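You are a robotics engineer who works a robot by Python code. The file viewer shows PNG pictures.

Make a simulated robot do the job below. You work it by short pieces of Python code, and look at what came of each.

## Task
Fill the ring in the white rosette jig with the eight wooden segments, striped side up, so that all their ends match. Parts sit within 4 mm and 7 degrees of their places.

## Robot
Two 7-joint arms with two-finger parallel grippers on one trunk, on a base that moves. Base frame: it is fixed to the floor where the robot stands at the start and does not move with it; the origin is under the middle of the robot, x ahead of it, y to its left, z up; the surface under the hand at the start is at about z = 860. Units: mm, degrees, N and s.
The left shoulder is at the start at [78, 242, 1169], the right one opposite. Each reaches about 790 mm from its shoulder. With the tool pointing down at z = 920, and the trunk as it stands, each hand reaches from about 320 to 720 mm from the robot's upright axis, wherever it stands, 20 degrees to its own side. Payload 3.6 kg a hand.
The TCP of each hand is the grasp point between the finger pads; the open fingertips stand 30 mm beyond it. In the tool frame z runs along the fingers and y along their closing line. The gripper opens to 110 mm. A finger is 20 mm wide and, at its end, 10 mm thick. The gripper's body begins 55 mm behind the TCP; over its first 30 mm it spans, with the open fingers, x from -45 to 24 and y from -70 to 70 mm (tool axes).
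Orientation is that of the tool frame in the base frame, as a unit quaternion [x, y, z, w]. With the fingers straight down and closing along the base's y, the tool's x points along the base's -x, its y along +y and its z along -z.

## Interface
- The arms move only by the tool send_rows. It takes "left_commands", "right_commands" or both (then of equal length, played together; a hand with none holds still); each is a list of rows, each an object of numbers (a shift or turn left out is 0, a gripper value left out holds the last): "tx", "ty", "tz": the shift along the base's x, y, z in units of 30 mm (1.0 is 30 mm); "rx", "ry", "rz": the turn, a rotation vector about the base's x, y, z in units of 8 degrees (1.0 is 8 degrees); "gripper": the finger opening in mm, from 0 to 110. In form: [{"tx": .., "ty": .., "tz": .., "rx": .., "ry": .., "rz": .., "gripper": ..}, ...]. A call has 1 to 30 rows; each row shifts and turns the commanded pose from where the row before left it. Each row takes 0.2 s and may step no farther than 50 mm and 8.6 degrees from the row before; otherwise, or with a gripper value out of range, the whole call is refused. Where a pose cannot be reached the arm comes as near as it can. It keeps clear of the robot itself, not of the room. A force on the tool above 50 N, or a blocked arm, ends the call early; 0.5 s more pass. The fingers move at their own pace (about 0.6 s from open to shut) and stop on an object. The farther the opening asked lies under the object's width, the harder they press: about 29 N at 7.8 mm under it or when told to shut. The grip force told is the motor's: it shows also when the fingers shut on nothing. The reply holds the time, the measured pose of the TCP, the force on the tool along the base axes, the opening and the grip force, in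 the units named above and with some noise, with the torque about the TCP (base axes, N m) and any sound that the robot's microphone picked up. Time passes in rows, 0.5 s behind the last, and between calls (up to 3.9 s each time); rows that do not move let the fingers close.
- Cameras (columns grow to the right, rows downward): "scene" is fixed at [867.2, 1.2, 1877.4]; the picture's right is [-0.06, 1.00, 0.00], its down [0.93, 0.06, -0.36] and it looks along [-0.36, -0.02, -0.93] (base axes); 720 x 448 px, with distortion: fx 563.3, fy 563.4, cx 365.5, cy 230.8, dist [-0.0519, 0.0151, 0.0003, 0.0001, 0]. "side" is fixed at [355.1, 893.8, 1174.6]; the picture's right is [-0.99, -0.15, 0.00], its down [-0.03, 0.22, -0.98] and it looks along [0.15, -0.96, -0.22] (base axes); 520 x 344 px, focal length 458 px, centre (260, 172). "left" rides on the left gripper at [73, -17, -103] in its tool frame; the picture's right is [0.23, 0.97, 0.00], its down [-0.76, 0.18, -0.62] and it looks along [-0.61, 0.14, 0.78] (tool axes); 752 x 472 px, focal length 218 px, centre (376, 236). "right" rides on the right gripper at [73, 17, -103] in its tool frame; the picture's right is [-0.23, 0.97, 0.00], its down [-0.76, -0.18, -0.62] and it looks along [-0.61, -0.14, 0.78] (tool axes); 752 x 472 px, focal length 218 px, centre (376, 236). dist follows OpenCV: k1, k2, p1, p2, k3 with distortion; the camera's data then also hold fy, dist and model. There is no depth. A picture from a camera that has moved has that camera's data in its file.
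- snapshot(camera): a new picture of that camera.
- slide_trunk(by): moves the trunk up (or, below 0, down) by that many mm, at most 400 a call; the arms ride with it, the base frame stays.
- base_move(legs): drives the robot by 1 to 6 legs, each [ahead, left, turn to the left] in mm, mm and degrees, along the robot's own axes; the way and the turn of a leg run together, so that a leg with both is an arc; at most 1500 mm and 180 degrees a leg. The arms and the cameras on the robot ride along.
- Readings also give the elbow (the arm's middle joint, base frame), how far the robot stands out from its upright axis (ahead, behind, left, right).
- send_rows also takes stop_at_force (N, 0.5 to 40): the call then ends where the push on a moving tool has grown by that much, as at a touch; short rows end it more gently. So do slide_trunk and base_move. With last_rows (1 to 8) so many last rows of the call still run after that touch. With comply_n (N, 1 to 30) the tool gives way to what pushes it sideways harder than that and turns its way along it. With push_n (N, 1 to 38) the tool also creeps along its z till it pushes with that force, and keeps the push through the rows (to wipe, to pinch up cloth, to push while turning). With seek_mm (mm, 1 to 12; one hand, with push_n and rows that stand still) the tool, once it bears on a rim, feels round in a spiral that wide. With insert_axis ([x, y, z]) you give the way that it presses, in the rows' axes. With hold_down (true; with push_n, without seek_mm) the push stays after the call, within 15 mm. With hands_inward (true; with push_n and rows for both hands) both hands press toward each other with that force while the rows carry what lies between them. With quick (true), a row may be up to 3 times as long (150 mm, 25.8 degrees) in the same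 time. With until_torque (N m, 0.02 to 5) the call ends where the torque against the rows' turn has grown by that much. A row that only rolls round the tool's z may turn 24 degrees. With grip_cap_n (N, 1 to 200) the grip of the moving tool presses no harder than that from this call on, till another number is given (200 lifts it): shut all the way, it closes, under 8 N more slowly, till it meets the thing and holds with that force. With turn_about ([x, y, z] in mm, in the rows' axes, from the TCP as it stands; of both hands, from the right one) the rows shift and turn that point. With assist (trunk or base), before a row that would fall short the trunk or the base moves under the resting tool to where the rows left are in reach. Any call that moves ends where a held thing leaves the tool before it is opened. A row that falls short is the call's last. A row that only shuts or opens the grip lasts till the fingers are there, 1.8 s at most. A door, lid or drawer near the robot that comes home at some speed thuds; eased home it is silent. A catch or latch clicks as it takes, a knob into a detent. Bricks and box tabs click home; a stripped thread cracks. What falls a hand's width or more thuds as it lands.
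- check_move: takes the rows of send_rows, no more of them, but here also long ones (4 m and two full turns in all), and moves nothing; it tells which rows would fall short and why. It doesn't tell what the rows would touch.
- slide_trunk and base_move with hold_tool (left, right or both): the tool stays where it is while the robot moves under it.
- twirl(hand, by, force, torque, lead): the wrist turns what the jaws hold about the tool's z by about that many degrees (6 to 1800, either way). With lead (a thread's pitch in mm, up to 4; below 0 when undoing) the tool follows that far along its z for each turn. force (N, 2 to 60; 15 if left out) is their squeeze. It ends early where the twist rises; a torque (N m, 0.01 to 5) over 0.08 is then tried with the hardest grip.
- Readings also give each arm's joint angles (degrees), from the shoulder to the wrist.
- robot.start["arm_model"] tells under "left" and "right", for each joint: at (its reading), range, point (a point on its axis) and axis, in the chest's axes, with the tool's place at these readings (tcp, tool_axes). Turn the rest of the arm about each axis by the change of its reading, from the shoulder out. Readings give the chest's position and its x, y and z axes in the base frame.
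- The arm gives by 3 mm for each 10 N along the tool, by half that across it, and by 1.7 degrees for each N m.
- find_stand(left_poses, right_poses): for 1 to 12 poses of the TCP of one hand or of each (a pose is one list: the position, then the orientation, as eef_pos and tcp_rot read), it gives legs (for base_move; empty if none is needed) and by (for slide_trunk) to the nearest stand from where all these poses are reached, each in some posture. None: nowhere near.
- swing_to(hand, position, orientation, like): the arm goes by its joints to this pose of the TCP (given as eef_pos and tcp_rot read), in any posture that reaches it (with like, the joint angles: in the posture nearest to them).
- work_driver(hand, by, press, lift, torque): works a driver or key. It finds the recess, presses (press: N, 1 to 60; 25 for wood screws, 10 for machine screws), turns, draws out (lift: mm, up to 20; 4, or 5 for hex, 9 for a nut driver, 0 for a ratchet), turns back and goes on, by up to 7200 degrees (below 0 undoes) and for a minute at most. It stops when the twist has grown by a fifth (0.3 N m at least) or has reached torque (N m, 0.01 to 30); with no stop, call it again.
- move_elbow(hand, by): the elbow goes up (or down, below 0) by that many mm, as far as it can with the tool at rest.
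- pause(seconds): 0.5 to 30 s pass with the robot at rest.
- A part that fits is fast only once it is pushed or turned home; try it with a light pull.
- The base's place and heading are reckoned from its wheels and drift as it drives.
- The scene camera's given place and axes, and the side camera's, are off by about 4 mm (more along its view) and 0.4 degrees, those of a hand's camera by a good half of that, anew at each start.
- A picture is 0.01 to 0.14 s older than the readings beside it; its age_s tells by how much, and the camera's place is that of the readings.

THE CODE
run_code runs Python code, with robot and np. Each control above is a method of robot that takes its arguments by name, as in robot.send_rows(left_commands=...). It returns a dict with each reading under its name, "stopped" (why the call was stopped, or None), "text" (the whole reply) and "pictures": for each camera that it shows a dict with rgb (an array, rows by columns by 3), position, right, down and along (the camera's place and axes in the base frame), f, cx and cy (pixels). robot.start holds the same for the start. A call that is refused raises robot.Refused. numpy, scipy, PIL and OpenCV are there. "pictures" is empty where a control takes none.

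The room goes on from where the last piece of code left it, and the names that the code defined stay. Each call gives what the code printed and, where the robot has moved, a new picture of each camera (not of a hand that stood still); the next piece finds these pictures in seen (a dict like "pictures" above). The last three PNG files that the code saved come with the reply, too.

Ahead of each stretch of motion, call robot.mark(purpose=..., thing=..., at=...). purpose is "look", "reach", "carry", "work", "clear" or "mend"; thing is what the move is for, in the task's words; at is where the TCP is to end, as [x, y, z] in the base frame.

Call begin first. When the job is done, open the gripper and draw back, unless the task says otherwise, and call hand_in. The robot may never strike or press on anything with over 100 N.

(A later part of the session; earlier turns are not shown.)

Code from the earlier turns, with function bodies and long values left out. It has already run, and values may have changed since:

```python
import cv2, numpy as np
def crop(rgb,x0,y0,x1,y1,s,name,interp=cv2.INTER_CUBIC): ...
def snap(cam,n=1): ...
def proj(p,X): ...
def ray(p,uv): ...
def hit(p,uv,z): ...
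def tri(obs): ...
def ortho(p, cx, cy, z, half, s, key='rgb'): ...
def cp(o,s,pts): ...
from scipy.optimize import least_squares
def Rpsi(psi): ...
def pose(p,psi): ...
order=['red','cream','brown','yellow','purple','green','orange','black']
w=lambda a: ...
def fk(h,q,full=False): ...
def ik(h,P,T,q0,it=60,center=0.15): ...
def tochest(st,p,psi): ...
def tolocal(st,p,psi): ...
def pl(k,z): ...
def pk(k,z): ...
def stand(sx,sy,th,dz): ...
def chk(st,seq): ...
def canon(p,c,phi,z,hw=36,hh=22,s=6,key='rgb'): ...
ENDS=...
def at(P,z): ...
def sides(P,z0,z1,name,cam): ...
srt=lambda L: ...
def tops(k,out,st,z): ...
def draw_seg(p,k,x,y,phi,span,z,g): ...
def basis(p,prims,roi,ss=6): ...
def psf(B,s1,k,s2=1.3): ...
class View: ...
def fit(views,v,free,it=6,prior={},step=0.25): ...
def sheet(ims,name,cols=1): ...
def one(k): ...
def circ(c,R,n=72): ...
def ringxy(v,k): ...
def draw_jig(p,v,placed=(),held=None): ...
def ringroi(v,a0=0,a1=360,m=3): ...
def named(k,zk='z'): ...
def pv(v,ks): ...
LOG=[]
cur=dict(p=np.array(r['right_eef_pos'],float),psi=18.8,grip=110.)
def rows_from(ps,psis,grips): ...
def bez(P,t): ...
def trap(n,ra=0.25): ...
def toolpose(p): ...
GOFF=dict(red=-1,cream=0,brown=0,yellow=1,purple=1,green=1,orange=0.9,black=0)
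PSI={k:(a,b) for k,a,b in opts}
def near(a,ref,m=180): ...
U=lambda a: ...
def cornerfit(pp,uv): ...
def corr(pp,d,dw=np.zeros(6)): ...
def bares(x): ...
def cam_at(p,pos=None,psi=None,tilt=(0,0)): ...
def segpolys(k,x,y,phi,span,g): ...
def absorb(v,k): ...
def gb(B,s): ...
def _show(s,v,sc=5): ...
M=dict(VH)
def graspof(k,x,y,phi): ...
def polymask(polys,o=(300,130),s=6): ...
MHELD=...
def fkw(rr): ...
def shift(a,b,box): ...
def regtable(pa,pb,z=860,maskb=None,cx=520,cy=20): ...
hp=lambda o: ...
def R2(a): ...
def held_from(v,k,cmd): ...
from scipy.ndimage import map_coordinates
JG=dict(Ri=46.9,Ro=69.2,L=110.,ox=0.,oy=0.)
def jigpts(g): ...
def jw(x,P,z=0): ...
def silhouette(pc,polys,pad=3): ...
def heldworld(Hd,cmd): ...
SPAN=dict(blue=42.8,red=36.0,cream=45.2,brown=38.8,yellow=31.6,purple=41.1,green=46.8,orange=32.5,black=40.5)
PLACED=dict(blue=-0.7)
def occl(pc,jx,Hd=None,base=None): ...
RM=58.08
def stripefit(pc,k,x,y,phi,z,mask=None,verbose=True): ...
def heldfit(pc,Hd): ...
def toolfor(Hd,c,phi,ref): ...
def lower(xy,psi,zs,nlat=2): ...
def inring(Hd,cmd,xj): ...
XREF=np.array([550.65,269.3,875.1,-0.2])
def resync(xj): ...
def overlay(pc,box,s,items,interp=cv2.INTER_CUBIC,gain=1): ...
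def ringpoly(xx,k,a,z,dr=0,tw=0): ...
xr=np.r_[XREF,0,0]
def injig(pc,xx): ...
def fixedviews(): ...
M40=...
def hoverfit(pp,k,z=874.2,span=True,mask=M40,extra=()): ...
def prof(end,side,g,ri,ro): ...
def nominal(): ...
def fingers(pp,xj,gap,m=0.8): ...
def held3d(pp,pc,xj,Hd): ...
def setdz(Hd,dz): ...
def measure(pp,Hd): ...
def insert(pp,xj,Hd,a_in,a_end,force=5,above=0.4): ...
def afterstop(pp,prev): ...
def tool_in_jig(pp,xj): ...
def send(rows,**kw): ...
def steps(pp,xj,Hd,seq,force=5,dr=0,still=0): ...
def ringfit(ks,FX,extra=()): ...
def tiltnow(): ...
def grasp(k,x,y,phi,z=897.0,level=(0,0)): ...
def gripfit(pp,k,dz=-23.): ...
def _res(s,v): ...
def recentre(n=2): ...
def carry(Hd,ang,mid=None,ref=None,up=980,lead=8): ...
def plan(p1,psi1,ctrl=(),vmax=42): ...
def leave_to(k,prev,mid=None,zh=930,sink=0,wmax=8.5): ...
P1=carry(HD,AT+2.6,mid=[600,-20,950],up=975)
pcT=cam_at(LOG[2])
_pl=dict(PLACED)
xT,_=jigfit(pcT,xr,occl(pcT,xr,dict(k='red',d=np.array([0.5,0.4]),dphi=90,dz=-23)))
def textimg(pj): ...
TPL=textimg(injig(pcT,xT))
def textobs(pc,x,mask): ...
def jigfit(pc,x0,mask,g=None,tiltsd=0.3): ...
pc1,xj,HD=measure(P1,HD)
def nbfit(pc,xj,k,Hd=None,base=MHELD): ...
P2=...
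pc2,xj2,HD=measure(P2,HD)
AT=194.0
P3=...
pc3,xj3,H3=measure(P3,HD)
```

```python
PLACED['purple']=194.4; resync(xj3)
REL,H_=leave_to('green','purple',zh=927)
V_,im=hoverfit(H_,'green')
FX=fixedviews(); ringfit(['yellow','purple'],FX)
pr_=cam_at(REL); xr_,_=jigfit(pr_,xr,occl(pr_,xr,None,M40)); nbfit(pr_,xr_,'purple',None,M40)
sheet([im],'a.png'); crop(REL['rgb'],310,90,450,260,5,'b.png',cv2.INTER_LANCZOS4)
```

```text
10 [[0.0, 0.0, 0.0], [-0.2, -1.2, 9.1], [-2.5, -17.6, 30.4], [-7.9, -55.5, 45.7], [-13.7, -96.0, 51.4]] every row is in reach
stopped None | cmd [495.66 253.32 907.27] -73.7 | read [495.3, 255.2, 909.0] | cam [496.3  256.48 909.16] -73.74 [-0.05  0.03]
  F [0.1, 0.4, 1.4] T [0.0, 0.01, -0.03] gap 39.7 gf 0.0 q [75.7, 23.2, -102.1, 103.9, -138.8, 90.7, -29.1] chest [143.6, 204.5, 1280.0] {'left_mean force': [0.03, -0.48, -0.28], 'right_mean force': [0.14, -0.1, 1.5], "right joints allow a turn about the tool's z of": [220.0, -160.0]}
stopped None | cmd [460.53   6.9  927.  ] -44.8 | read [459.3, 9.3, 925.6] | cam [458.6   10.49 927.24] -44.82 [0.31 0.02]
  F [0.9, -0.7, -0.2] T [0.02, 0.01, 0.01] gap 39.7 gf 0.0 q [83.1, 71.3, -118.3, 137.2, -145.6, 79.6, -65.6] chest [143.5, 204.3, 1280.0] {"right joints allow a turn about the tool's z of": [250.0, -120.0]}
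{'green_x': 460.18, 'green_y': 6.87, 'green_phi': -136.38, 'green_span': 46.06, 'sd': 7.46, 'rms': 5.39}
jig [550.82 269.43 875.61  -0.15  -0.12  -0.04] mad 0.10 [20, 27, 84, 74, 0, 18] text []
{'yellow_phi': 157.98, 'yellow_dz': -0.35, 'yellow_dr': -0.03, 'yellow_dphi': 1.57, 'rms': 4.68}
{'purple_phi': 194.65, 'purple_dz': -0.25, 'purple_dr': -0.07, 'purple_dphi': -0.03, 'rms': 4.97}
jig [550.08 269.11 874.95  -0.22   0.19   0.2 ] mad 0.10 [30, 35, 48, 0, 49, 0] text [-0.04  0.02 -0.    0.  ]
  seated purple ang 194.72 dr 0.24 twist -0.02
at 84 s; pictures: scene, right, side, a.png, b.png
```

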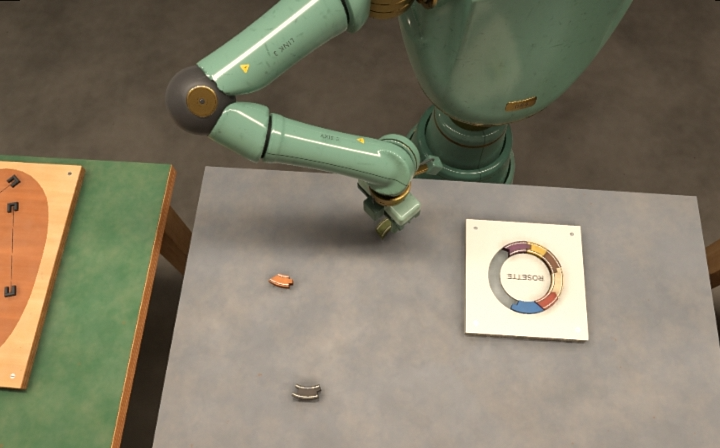

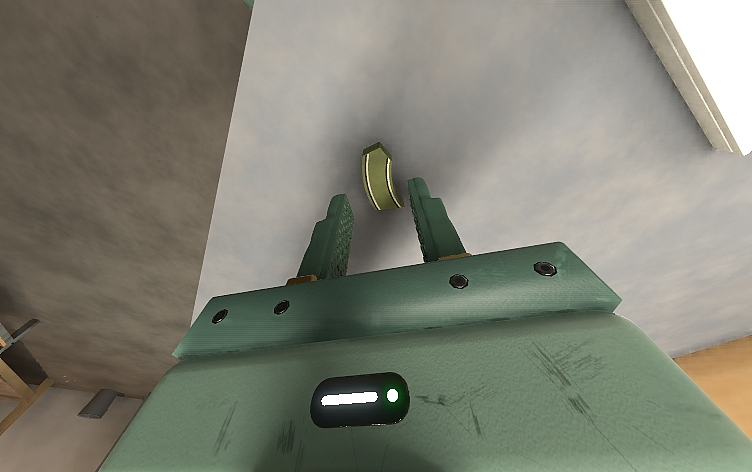

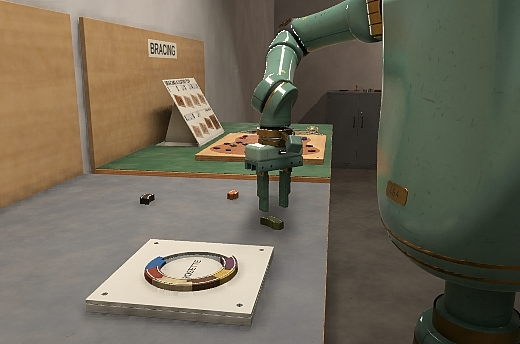

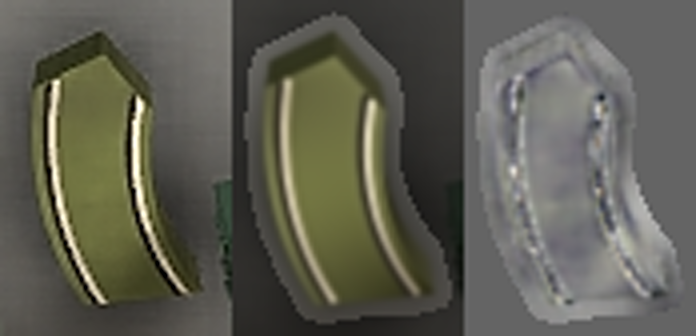

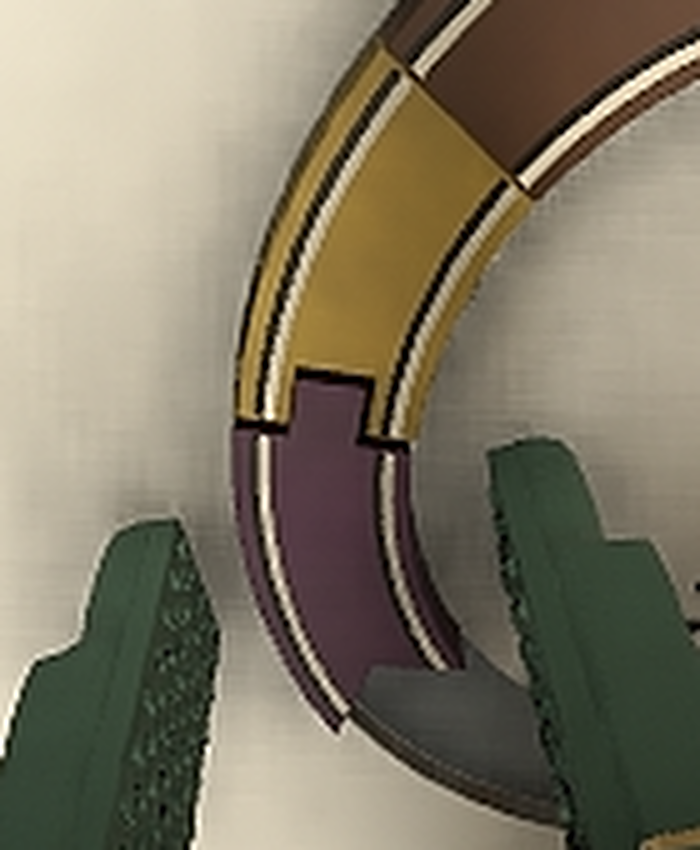

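```python
PLACED.update(purple=194.7,yellow=157.75)
G_=grasp('green',V_['green_x']+0.15,V_['green_y']-0.2,V_['green_phi'],z=896.6)
HD,im=gripfit(G_,'green'); sheet([im],'a.png')
```

```text
stopped None | cmd [461.35   6.26 896.6 ] -45.38 | read [461.1, 8.5, 896.7] | cam [460.4    9.57 897.98] -45.34 [0.32 0.1 ]
  F [-0.4, 0.9, 1.1] T [0.0, 0.06, 0.04] gap 21.7 gf 23.1 q [78.5, 68.8, -118.8, 132.7, -147.7, 75.2, -62.9] chest [143.5, 204.4, 1280.1] {"right joints allow a turn about the tool's z of": [250.0, -120.0]}
{'green_x': 459.7, 'green_y': 7.1, 'green_phi': -137.53, 'green_span': 46.24, 'rms': 5.6}
  stripes green 207 res in/out [ 0.04 -0.04  0.09] dr -0.01 dphi -0.00
{'k': 'green', 'd': array([-1.76, -0.58]), 'dphi': np.float64(-92.16186062772186), 'dz': np.float64(-23.0)}
at 86 s; pictures: scene, right, side, a.png
```

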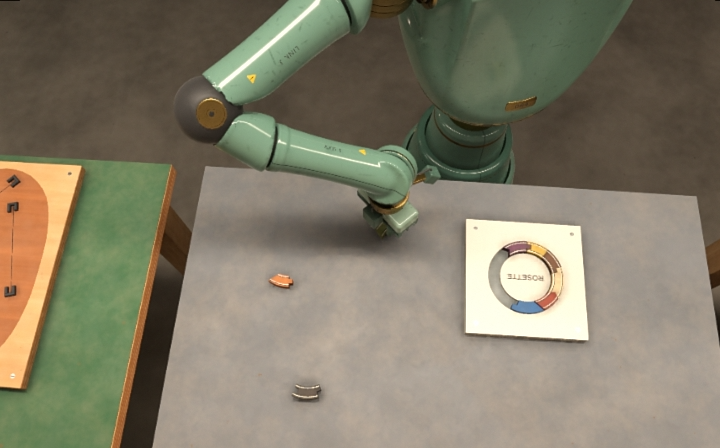

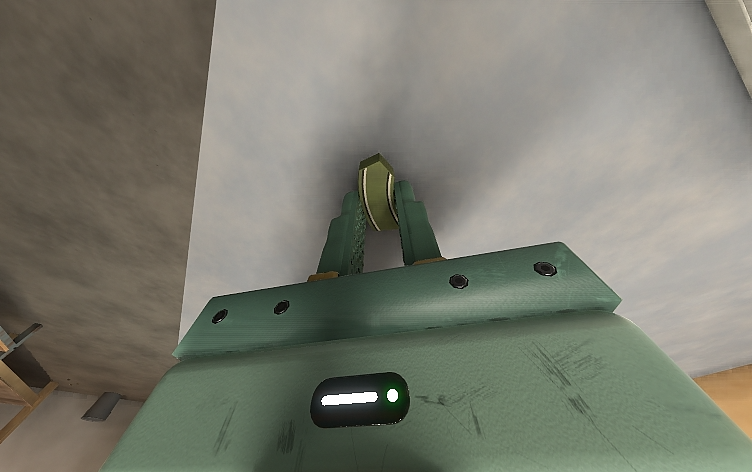

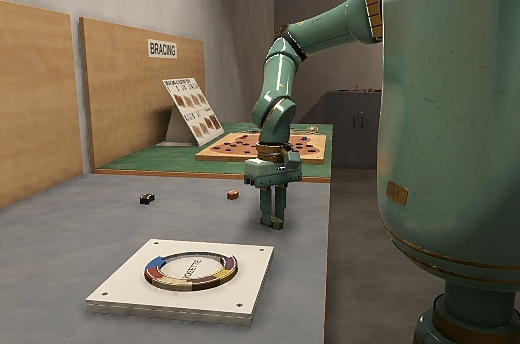

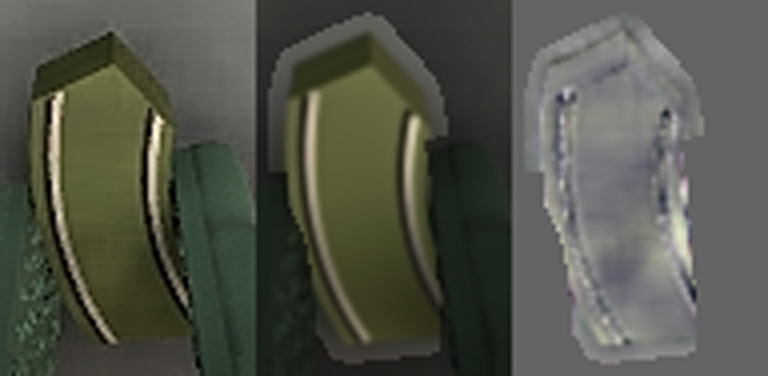

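```python
HD,im=gripfit(G_,'green',-23.6); recentre(); SPAN['green']=46.35
AT=238.3
P1=carry(HD,AT+3.0,up=950)
if P1:
    pc1,xj,HD=measure(P1,HD); nbfit(pc1,xj,'purple',HD); sheet([held3d(P1,pc1,xj,HD)],'b.png'); crop(P1['rgb'],310,90,450,260,5,'a.png',cv2.INTER_LANCZOS4)
```

```text
{'green_x': 459.88, 'green_y': 6.78, 'green_phi': -137.54, 'green_span': 46.51, 'rms': 5.49}
  stripes green 207 res in/out [ 0.01 -0.    0.08] dr -0.03 dphi 0.04
{'k': 'green', 'd': array([-1.4 , -0.66]), 'dphi': np.float64(-92.11654359432342), 'dz': np.float64(-23.600000000000023)}
recentre [-1.04  0.68 -0.12]
10 [[0.0, 0.0, 0.0], [1.0, 2.0, 8.0], [7.0, 19.0, 26.0], [18.0, 51.0, 41.0], [30.0, 86.0, 51.0]] every row is in reach
stopped None | cmd [524.13 218.41 926.7 ] -26.78 | read [525.6, 220.7, 924.8] | cam [524.5  221.67 925.51] -27.07 [0.03 0.27]
  F [-0.2, 0.2, -0.3] T [-0.01, 0.0, 0.01] gap 21.6 gf 23.3 q [83.8, 29.0, -108.2, 106.2, -130.3, 83.7, -77.0] chest [143.7, 204.6, 1280.0] {"right joints allow a turn about the tool's z of": [270.0, -110.0]}
jig [549.62 269.24 877.73   0.1   -0.3   -0.03] mad 0.09 [3, 15, 25, 46, 38, 31] text [-0.03 -0.04 -0.03 -0.07 -0.09 -0.07]
  stripes green 202 res in/out [ 0.02 -0.    0.12] dr 0.01 dphi -0.17
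{'k': 'green', 'd': array([-1.4 , -0.67]), 'dphi': np.float64(-92.28572014101698), 'dz': np.float64(-23.600000000000023)} {'dr': -0.53, 'ang': 241.86, 'twist': -1.04, 'top': 25.11}
  seated purple ang 195.03 dr 0.27 twist -0.30
height scan (hand, side) {-1.5: (11.26, 9.44), -1: (10.97, 9.9), -0.5: (10.74, 10.48), 0: (10.58, 11.46), 0.5: (10.44, 12.79), 1: (10.39, 13.43), 1.5: (10.45, 13.28)}
at 88 s; pictures: scene, right, side, b.png, a.png
```

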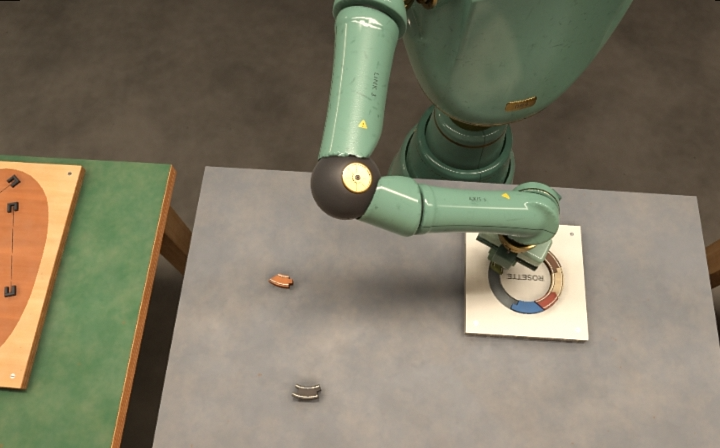

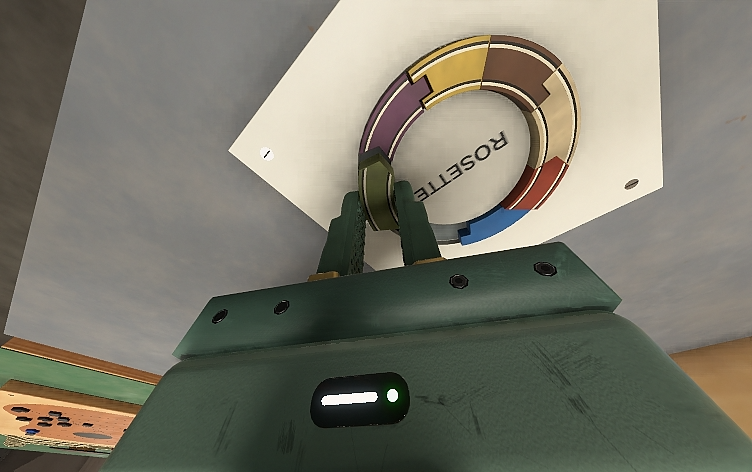

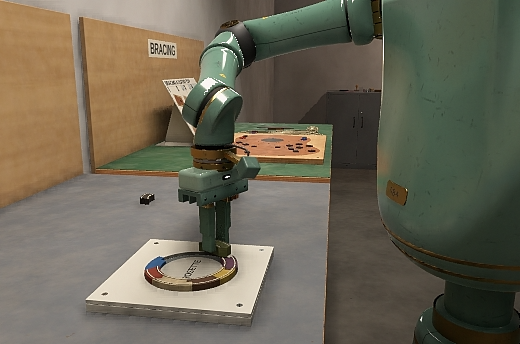

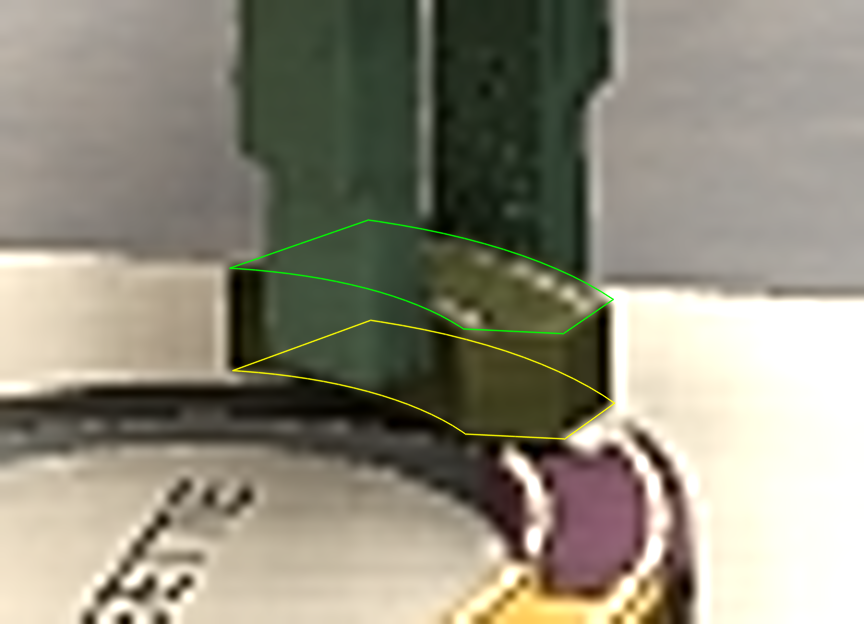

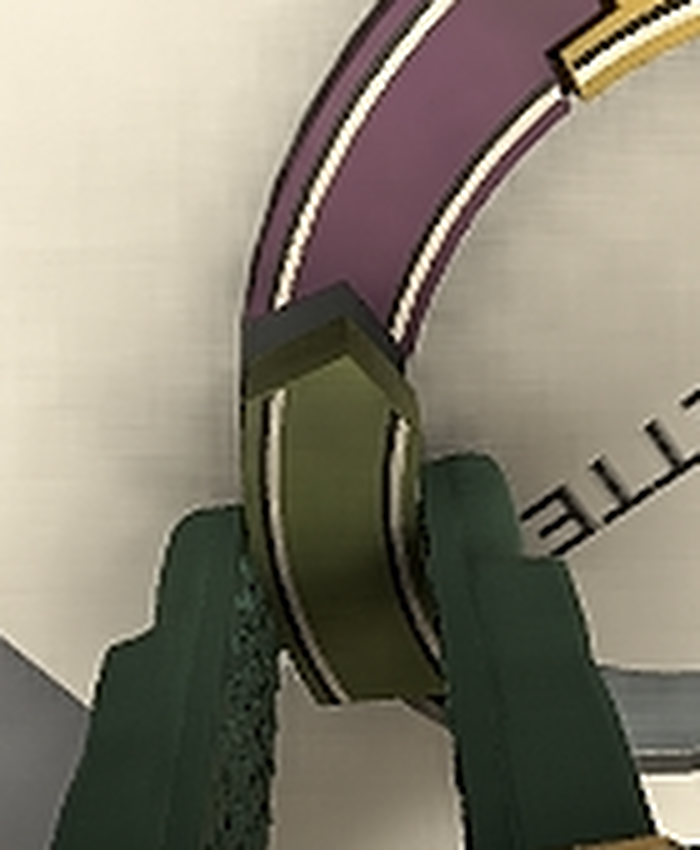

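```python
P2=steps(P1,xj,HD,[(24.2,AT+3.1),(22.4,AT+2.7),(20.5,AT+2.3),(18.9,AT+2.0),(17.7,AT+1.75),(16.8,AT+1.6)],force=8)
pc2,xj2,HD=measure(P2,HD); nbfit(pc2,xj2,'purple',HD)
```

```text
stopped None | cmd [522.14 218.88 918.39] -27.71 | read [524.0, 220.9, 917.0] | cam [522.89 221.71 917.88] -27.88 [-0.01  0.23]
  F [0.3, 0.0, -1.1] T [-0.01, 0.0, -0.01] gap 21.6 gf 23.1 q [82.8, 28.7, -108.4, 105.7, -130.9, 83.2, -75.8] chest [143.7, 204.6, 1280.0] {"right joints allow a turn about the tool's z of": [270.0, -110.0]}
jig [549.98 269.93 876.9   -0.13  -0.15  -0.11] mad 0.10 [6, 17, 26, 45, 39, 30] text [-0.02 -0.06 -0.05 -0.07 -0.11 -0.07]
  stripes green 204 res in/out [ 0.03 -0.    0.17] dr -0.02 dphi -0.05
{'k': 'green', 'd': array([-1.4 , -0.65]), 'dphi': np.float64(-92.33997044512017), 'dz': np.float64(-23.600000000000023)} {'dr': 0.76, 'ang': 240.17, 'twist': -0.09, 'top': 17.82}
  seated purple ang 194.96 dr 0.27 twist -0.31
at 89 s; pictures: scene, right, side
```

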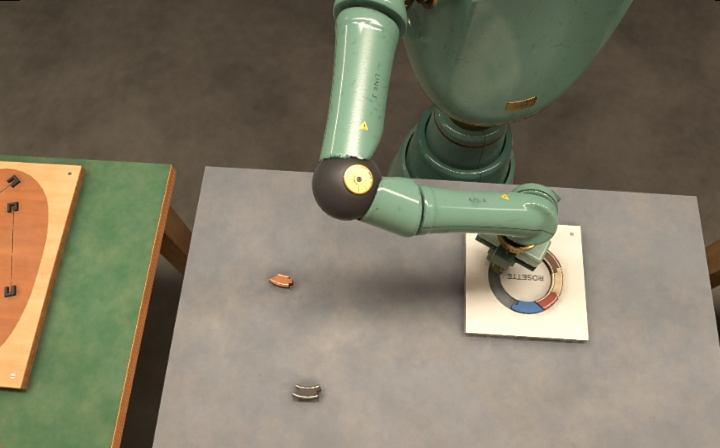

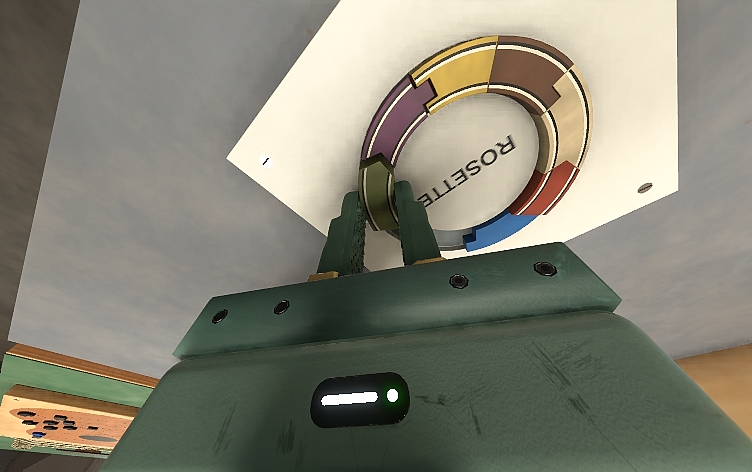

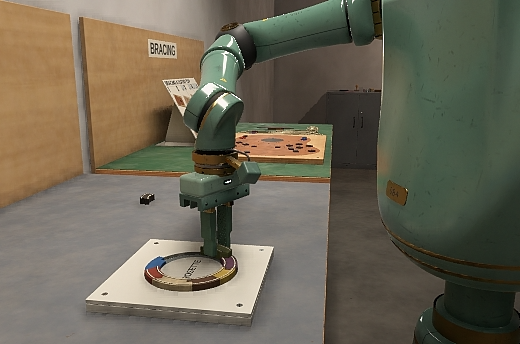

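```python
def worst(Hd,pp,xj):
    ir=inring(Hd,pp['cmd'],xj); return abs(ir['dr'])+abs(ir['twist'])*np.sin(np.radians(SPAN[Hd['k']]/2))
P2b=steps(P2,xj2,HD,[(17.1,AT+1.6),(16.3,AT+1.4),(15.7,AT+1.25)],force=8)
pc2,xj2,HD=measure(P2b,HD); P3=None
if worst(HD,P2b,xj2)<0.7:
    P3=steps(P2b,xj2,HD,[(15.1,AT+1.0),(13.9,AT+0.7),(12.6,AT+0.35),(11.4,AT),(10.5,AT-0.2),(9.7,AT-0.2)],force=10,still=1)
    pc3,xj3,H3=measure(P3,HD); nbfit(pc3,xj3,'purple',H3)
    crop(P3['rgb'],310,90,450,260,5,'a.png',cv2.INTER_LANCZOS4)
```

```text
stopped None | cmd [521.97 219.84 916.27] -28.24 | read [521.0, 222.7, 915.6] | cam [522.22 223.57 915.45] -28.33 [0.04 0.22]
  F [-0.5, 0.2, 0.4] T [0.02, -0.01, -0.01] gap 21.6 gf 23.2 q [82.5, 28.4, -108.4, 105.5, -131.1, 83.2, -75.2] chest [143.7, 204.6, 1280.0] {"right joints allow a turn about the tool's z of": [270.0, -110.0]}
jig [551.31 269.52 877.11  -0.16  -0.16  -0.13] mad 0.10 [6, 16, 25, 46, 40, 29] text [-0.02 -0.03 -0.04 -0.06 -0.09 -0.06]
  stripes green 203 res in/out [0.01 0.   0.15] dr -0.01 dphi 0.06
{'k': 'green', 'd': array([-1.4 , -0.65]), 'dphi': np.float64(-92.27603652050803), 'dz': np.float64(-23.600000000000023)} {'dr': 0.33, 'ang': 238.25, 'twist': 1.39, 'top': 15.49}
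at 91 s; pictures: scene, side
```

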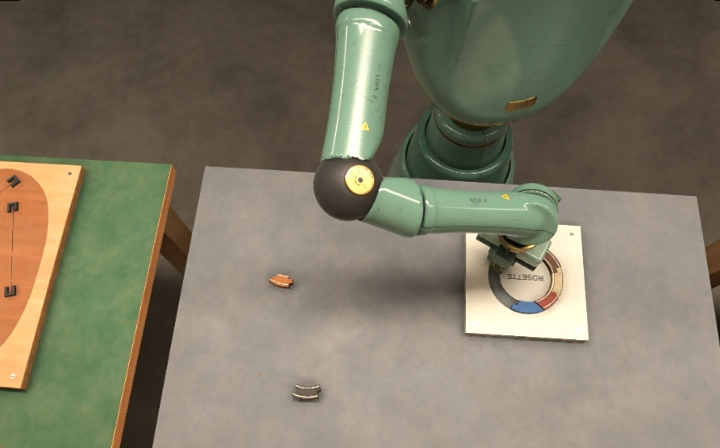

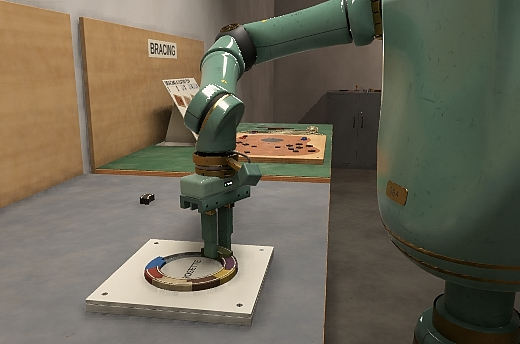

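```python
P3=steps(P2b,xj2,HD,[(15.4,238.3),(14.9,238.3),(13.8,238.3),(12.6,238.3),(11.4,238.25),(10.5,238.15),(9.7,238.1)],force=10,still=1)
pc3,xj3,H3=measure(P3,HD); nbfit(pc3,xj3,'purple',H3)
crop(P3['rgb'],310,90,450,260,5,'a.png',cv2.INTER_LANCZOS4)
```

```text
stopped None | cmd [522.01 220.16 910.48] -29.78 | read [522.2, 222.2, 910.4] | cam [522.06 221.15 911.23] -29.87 [-0.1   0.06]
  F [-1.2, -0.5, 1.3] T [-0.02, 0.03, 0.06] gap 21.6 gf 23.3 q [81.8, 28.4, -108.4, 104.9, -131.7, 82.9, -73.7] chest [143.4, 204.5, 1280.0] {"right joints allow a turn about the tool's z of": [270.0, -110.0]}
jig [550.3  270.62 876.06  -0.14  -0.12   0.04] mad 0.10 [8, 18, 28, 43, 39, 29] text [-0.04 -0.07 -0.05 -0.09 -0.09 -0.09]
  stripes green 203 res in/out [0.01 0.   0.16] dr -0.00 dphi 0.01
{'k': 'green', 'd': array([-1.4 , -0.64]), 'dphi': np.float64(-92.26735053192616), 'dz': np.float64(-23.600000000000023)} {'dr': 0.42, 'ang': 239.49, 'twist': -1.4, 'top': 10.7}
  seated purple ang 195.01 dr 0.40 twist -0.47
at 92 s; pictures: scene, right, side, a.png
```

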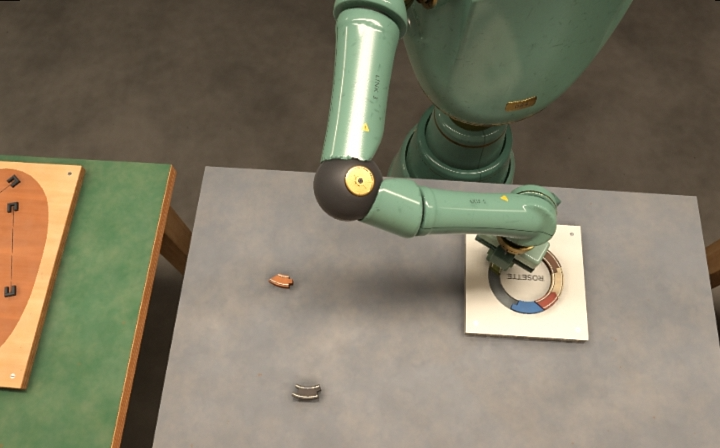

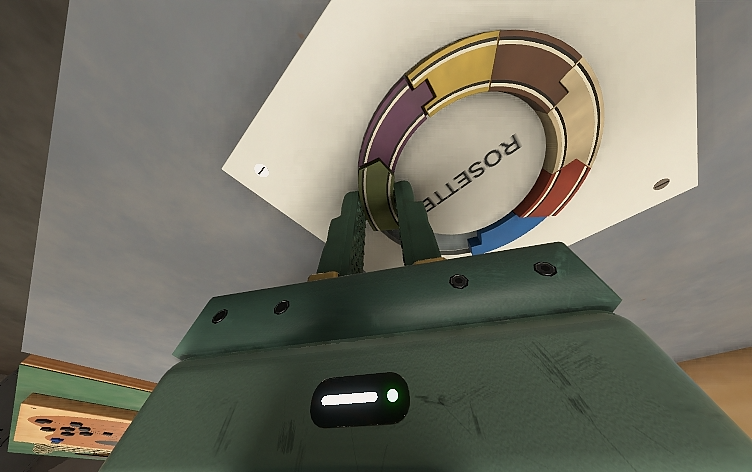

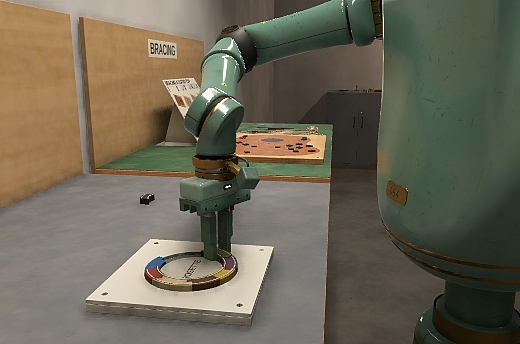

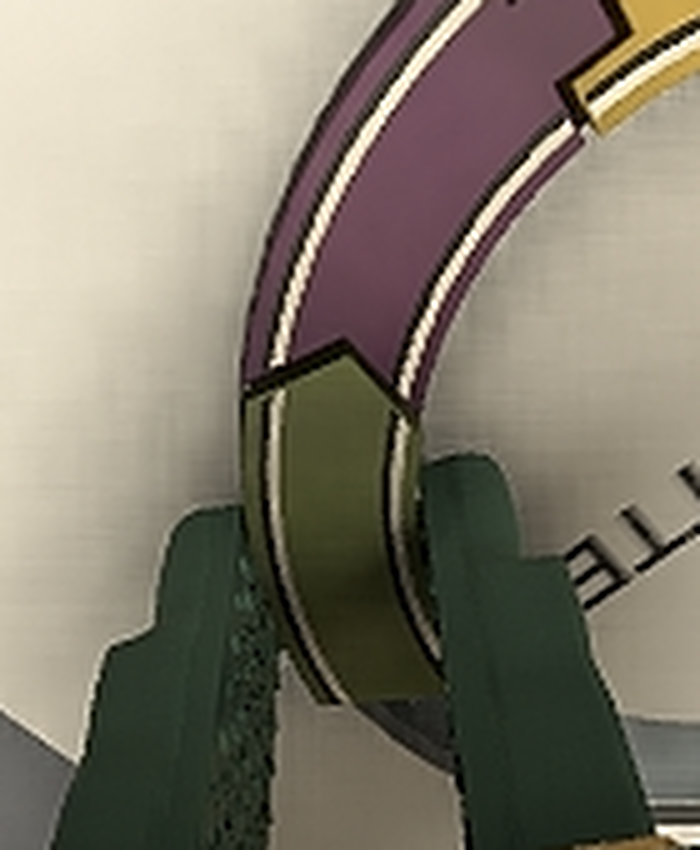

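```python
P4=steps(P3,xj3,H3,[(10.6,238.7),(10.3,237.9),(9.7,237.8)],force=None,still=1)
pc4,xj4,H4=measure(P4,H3); nbfit(pc4,xj4,'purple',H4)
crop(P4['rgb'],310,60,480,260,5,'a.png',cv2.INTER_LANCZOS4)
```

```text
stopped None | cmd [520.76 221.41 909.48] -30.08 | read [522.7, 222.6, 909.2] | cam [520.5  223.41 910.36] -29.96 [-0.19  0.33]
  F [-0.7, -2.6, -0.3] T [-0.05, 0.05, 0.01] gap 21.6 gf 22.8 q [81.7, 28.1, -108.4, 104.7, -131.6, 83.1, -73.6] chest [143.5, 204.3, 1280.0] {"right joints allow a turn about the tool's z of": [270.0, -110.0]}
jig [550.11 270.87 876.05  -0.33   0.05  -0.12] mad 0.10 [21, 17, 27, 43, 40, 29] text [-0.02 -0.09 -0.03 -0.13 -0.1  -0.12]
  stripes green 203 res in/out [0.01 0.   0.16] dr 0.00 dphi -0.02
{'k': 'green', 'd': array([-1.4 , -0.65]), 'dphi': np.float64(-92.28287621161272), 'dz': np.float64(-23.600000000000023)} {'dr': 0.11, 'ang': 238.28, 'twist': -0.3, 'top': 9.94}
  seated purple ang 194.79 dr 0.36 twist -0.21
at 93 s; pictures: scene, side, a.png
```

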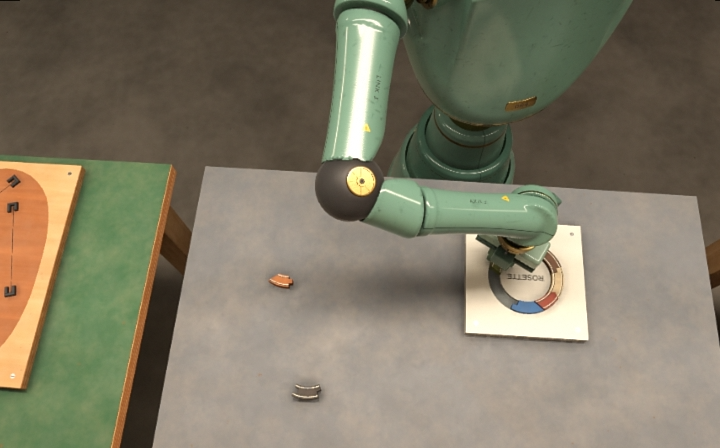

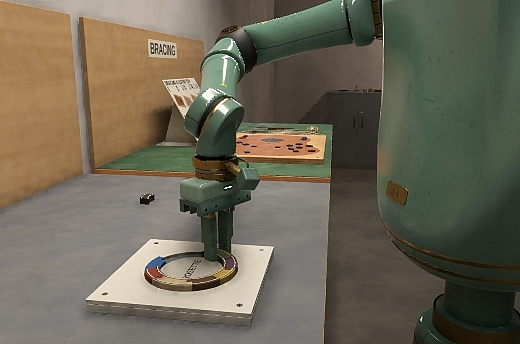

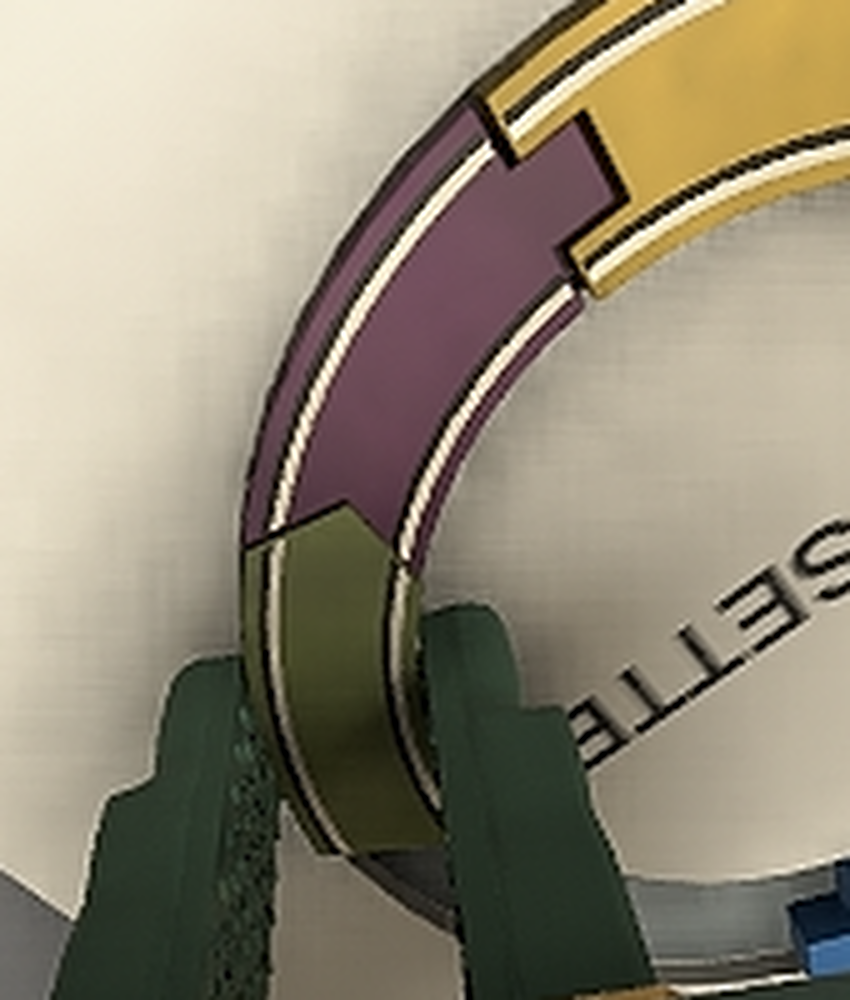

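```python
PLACED.update(green=238.3,purple=194.7); resync(xj4)
REL,H_=leave_to('orange','green')
V_,im=hoverfit(H_,'orange')
FX=fixedviews(); ringfit(['purple','green'],FX)
pr_=cam_at(REL); xr_,_=jigfit(pr_,xr,occl(pr_,xr,None,M40)); nbfit(pr_,xr_,'green',None,M40)
sheet([im],'a.png')
e0=prof(ENDS['orange'][0],-1,M,47.4,68.6);e1=prof(ENDS['orange'][1],1,M,47.4,68.6); print('inner arc',-16.3+np.degrees(e0[0,1]/58),16.3+np.degrees(e1[0,1]/58))
```

```text
15 [[0.0, 0.0, 0.0], [0.1, -0.8, 5.7], [1.6, -10.6, 19.6], [5.6, -35.8, 33.0], [11.6, -74.6, 42.9]] every row is in reach
stopped None | cmd [521.42 219.77 908.63] -29.94 | read [522.8, 223.0, 910.0] | cam [520.61 224.13 910.12] -29.89 [0.07 0.02]
  F [-0.4, -0.4, -0.4] T [-0.03, 0.0, 0.02] gap 39.5 gf 0.1 q [81.6, 28.2, -108.4, 105.0, -132.1, 82.8, -73.2] chest [143.6, 204.5, 1280.0] {'left_mean force': [0.04, -0.26, 0.23], 'right_mean force': [-0.2, -0.44, -0.14], "right joints allow a turn about the tool's z of": [270.0, -110.0]}
stopped None | cmd [ 583.52 -179.53  930.  ] -99.7 | read [583.6, -177.6, 930.5] | cam [ 583.03 -176.1   931.31] -100.09 [0.1  0.24]
  F [-0.6, 0.5, -1.0] T [0.0, -0.02, -0.03] gap 39.5 gf 0.1 q [80.8, 89.5, -106.4, 105.4, -118.7, 72.2, -63.1] chest [143.7, 204.2, 1280.0] {"right joints allow a turn about the tool's z of": [230.0, -110.0]}
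{'orange_x': 584.03, 'orange_y': -180.15, 'orange_phi': -10.2, 'orange_span': 32.06, 'sd': 7.4, 'rms': 5.92}
jig [550.73 269.54 875.79  -0.13  -0.12  -0.04] mad 0.10 [20, 26, 84, 74, 0, 18] text []
{'purple_phi': 194.73, 'purple_dz': -0.17, 'purple_dr': 0.08, 'purple_dphi': 0.14, 'rms': 5.43}
{'green_phi': 238.42, 'green_dz': -0.31, 'green_dr': -0.34, 'green_dphi': 0.02, 'rms': 4.97}
jig [551.01 268.59 874.88  -0.23  -0.28   0.13] mad 0.10 [19, 4, 27, 44, 40, 24] text [-0.05 -0.1  -0.11 -0.09]
  seated green ang 238.12 dr 0.12 twist -0.05
inner arc -9.428595659413219 12.126046677887237
at 98 s; pictures: scene, right, side, a.png
```

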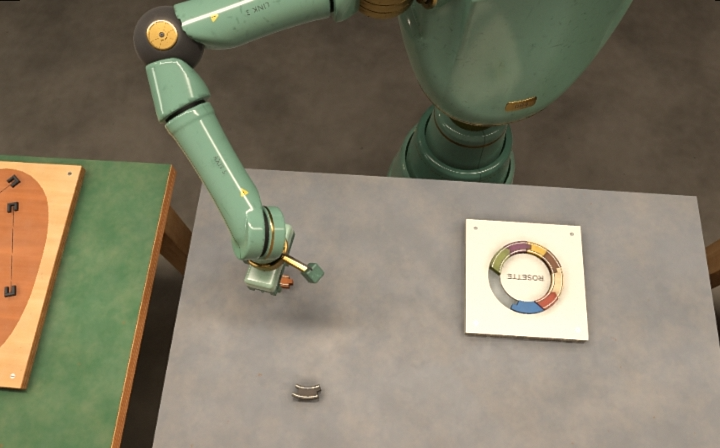

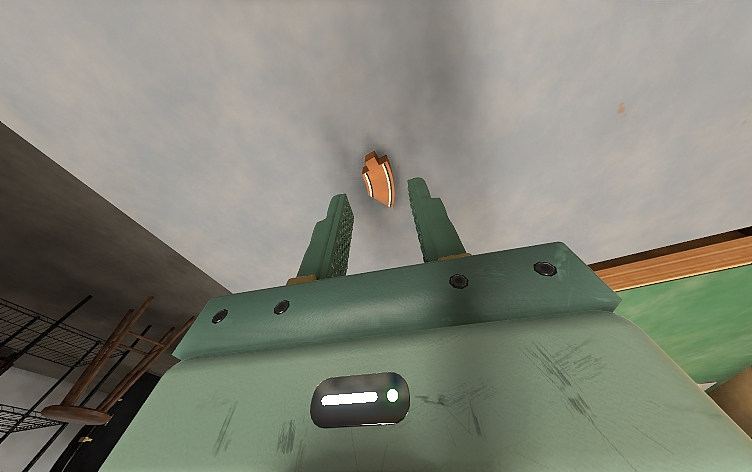

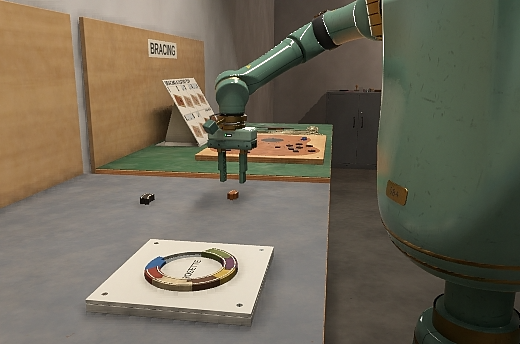

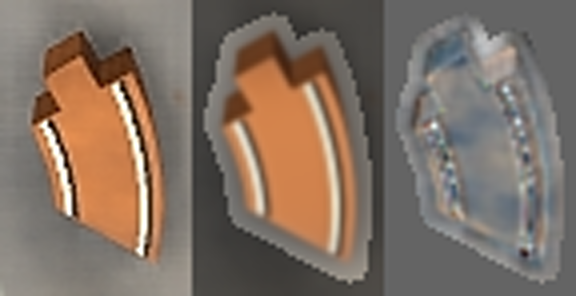

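```python
V_,im=hoverfit(H_,'orange',872.2); GOFF['orange']=1.7
c_=np.array([V_['orange_x'],V_['orange_y']])+1.8*U(V_['orange_phi']+90)
G_=grasp('orange',*c_,-10.4,z=895.3)
HD,im=gripfit(G_,'orange'); sheet([im],'a.png')
```

```text
{'orange_x': 583.73, 'orange_y': -181.03, 'orange_phi': -10.21, 'orange_span': 32.42, 'sd': 7.49, 'rms': 5.82}
stopped None | cmd [ 583.89 -177.5   895.3 ] -98.7 | read [583.3, -174.8, 896.4] | cam [ 583.25 -173.54  897.58] -98.75 [ 0.06 -0.11]
  F [0.4, -0.4, -0.3] T [-0.03, -0.01, -0.02] gap 21.6 gf 23.1 q [76.7, 86.0, -108.5, 102.1, -117.6, 64.4, -60.4] chest [143.6, 204.3, 1280.0] {"right joints allow a turn about the tool's z of": [230.0, -110.0]}
{'orange_x': 583.39, 'orange_y': -182.1, 'orange_phi': -9.92, 'orange_span': 32.87, 'rms': 8.17}
  stripes orange 122 res in/out [-0.03  0.02  0.06] dr -0.06 dphi 0.18
{'k': 'orange', 'd': array([4.63, 0.14]), 'dphi': np.float64(88.9557381432303), 'dz': np.float64(-23.0)}
at 100 s; pictures: scene, right, side, a.png
```

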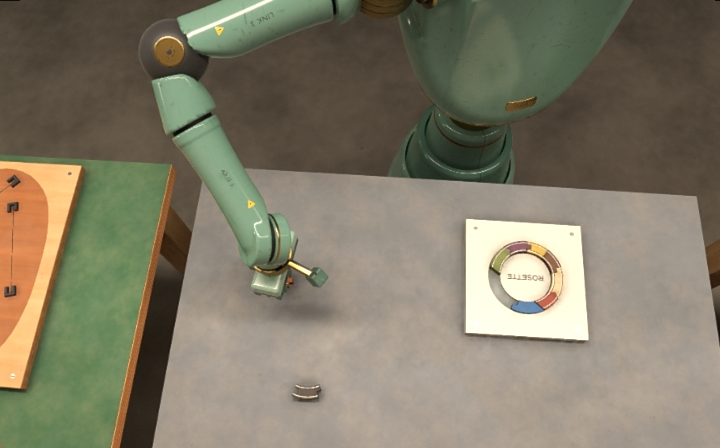

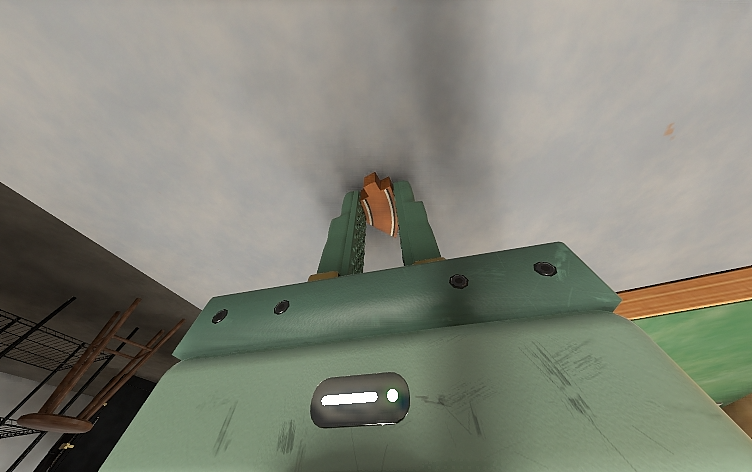

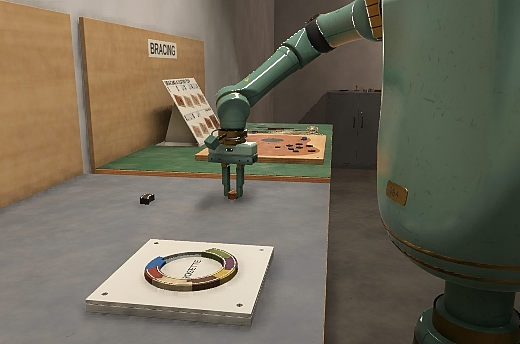

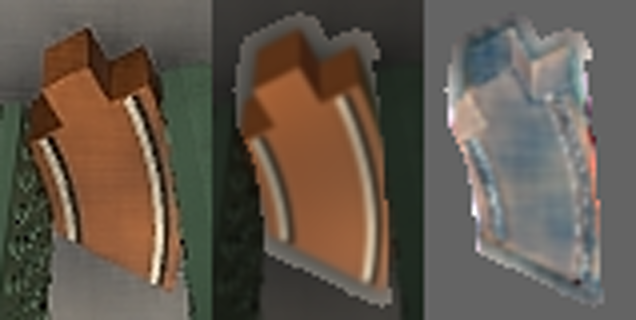

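```python
def carry(Hd,ang,mid=None,ref=None,up=980,lead=8,zb=889.2):
    k=Hd['k']; xy,psi=toolfor(Hd,XREF,ang+XREF[3],PSI[k][1] if ref is None else ref); z=zb+14.9-Hd['dz']
    ps,psis=plan([*xy,z],psi,ctrl=[[*cur['p'][:2],up]]+([mid] if mid is not None else [])+[[*(xy+1.5*lead*U(ang+90)),975],[*(xy+lead*U(ang+90)),z+30]],vmax=40)
    rows=rows_from(ps,psis,None); rows+=[{}]*(len(rows)<30); t=robot.check_move(right_commands=rows)['text']; print(len(rows),np.round(ps[:5]-ps[0]).tolist(),t)
    if not t.startswith('every'): return None
    robot.mark(purpose='carry',thing=k+' wooden segment',at=[float(xy[0]),float(xy[1]),float(884.5-Hd['dz'])])
    return send(rows)
HD,im=gripfit(G_,'orange',-22.5); recentre()
AT=278.0
P1=carry(HD,AT+3.3,up=965)
if P1:
    pc1,xj,HD=measure(P1,HD); print(heldfit(pc1,HD)[0]); sheet([held3d(P1,pc1,xj,HD)],'b.png'); crop(P1['rgb'],310,120,450,290,5,'a.png',cv2.INTER_LANCZOS4)
```

```text
{'orange_x': 583.47, 'orange_y': -181.78, 'orange_phi': -9.91, 'orange_span': 32.7, 'rms': 8.09}
  stripes orange 122 res in/out [ 0.01 -0.    0.05] dr -0.04 dphi 0.12
{'k': 'orange', 'd': array([4.3 , 0.19]), 'dphi': np.float64(88.9155417682238), 'dz': np.float64(-22.5)}
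recentre [-0.36  0.8   1.1 ]
16 [[0.0, 0.0, 0.0], [-0.0, 1.0, 5.0], [-0.0, 10.0, 17.0], [-0.0, 31.0, 29.0], [-1.0, 65.0, 40.0]] every row is in reach
stopped None | cmd [565.99 213.4  926.6 ] -167.82 | read [565.9, 215.2, 926.8] | cam [568.19 215.99 927.04] -167.79 [ 0.23 -0.28]
  F [0.4, 0.3, 0.3] T [-0.02, -0.03, 0.01] gap 21.1 gf 22.8 q [77.1, 31.6, -97.5, 99.8, -135.1, 91.0, 50.9] chest [143.7, 204.6, 1280.0] {"right joints allow a turn about the tool's z of": [140.0, -240.0]}
jig [548.69 270.16 875.32  -0.19  -0.24   0.21] mad 0.10 [25, 29, 50, 81, 0, 52] text [ 0.67 -0.16  0.66 -0.18]
  stripes orange 122 res in/out [ 0.01 -0.01  0.05] dr 0.03 dphi -0.20
{'k': 'orange', 'd': array([4.3 , 0.22]), 'dphi': np.float64(88.71973873237563), 'dz': np.float64(-22.5)} {'dr': 1.28, 'ang': 282.98, 'twist': -1.89, 'top': 28.59}
  stripes orange 122 res in/out [ 0.01 -0.01  0.05] dr -0.03 dphi 0.20
{'k': 'orange', 'd': array([3.88, 0.23]), 'dphi': np.float64(89.12986158521828), 'dz': np.float64(-22.5)}
height scan (hand, side) {-1.5: (10.91, 13.75), -1: (10.74, 12.52), -0.5: (10.58, 10.6), 0: (10.52, 8.62), 0.5: (10.41, 9.39), 1: (10.43, 10.2), 1.5: (10.47, 10.8)}
at 103 s; pictures: scene, right, side, b.png, a.png
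```

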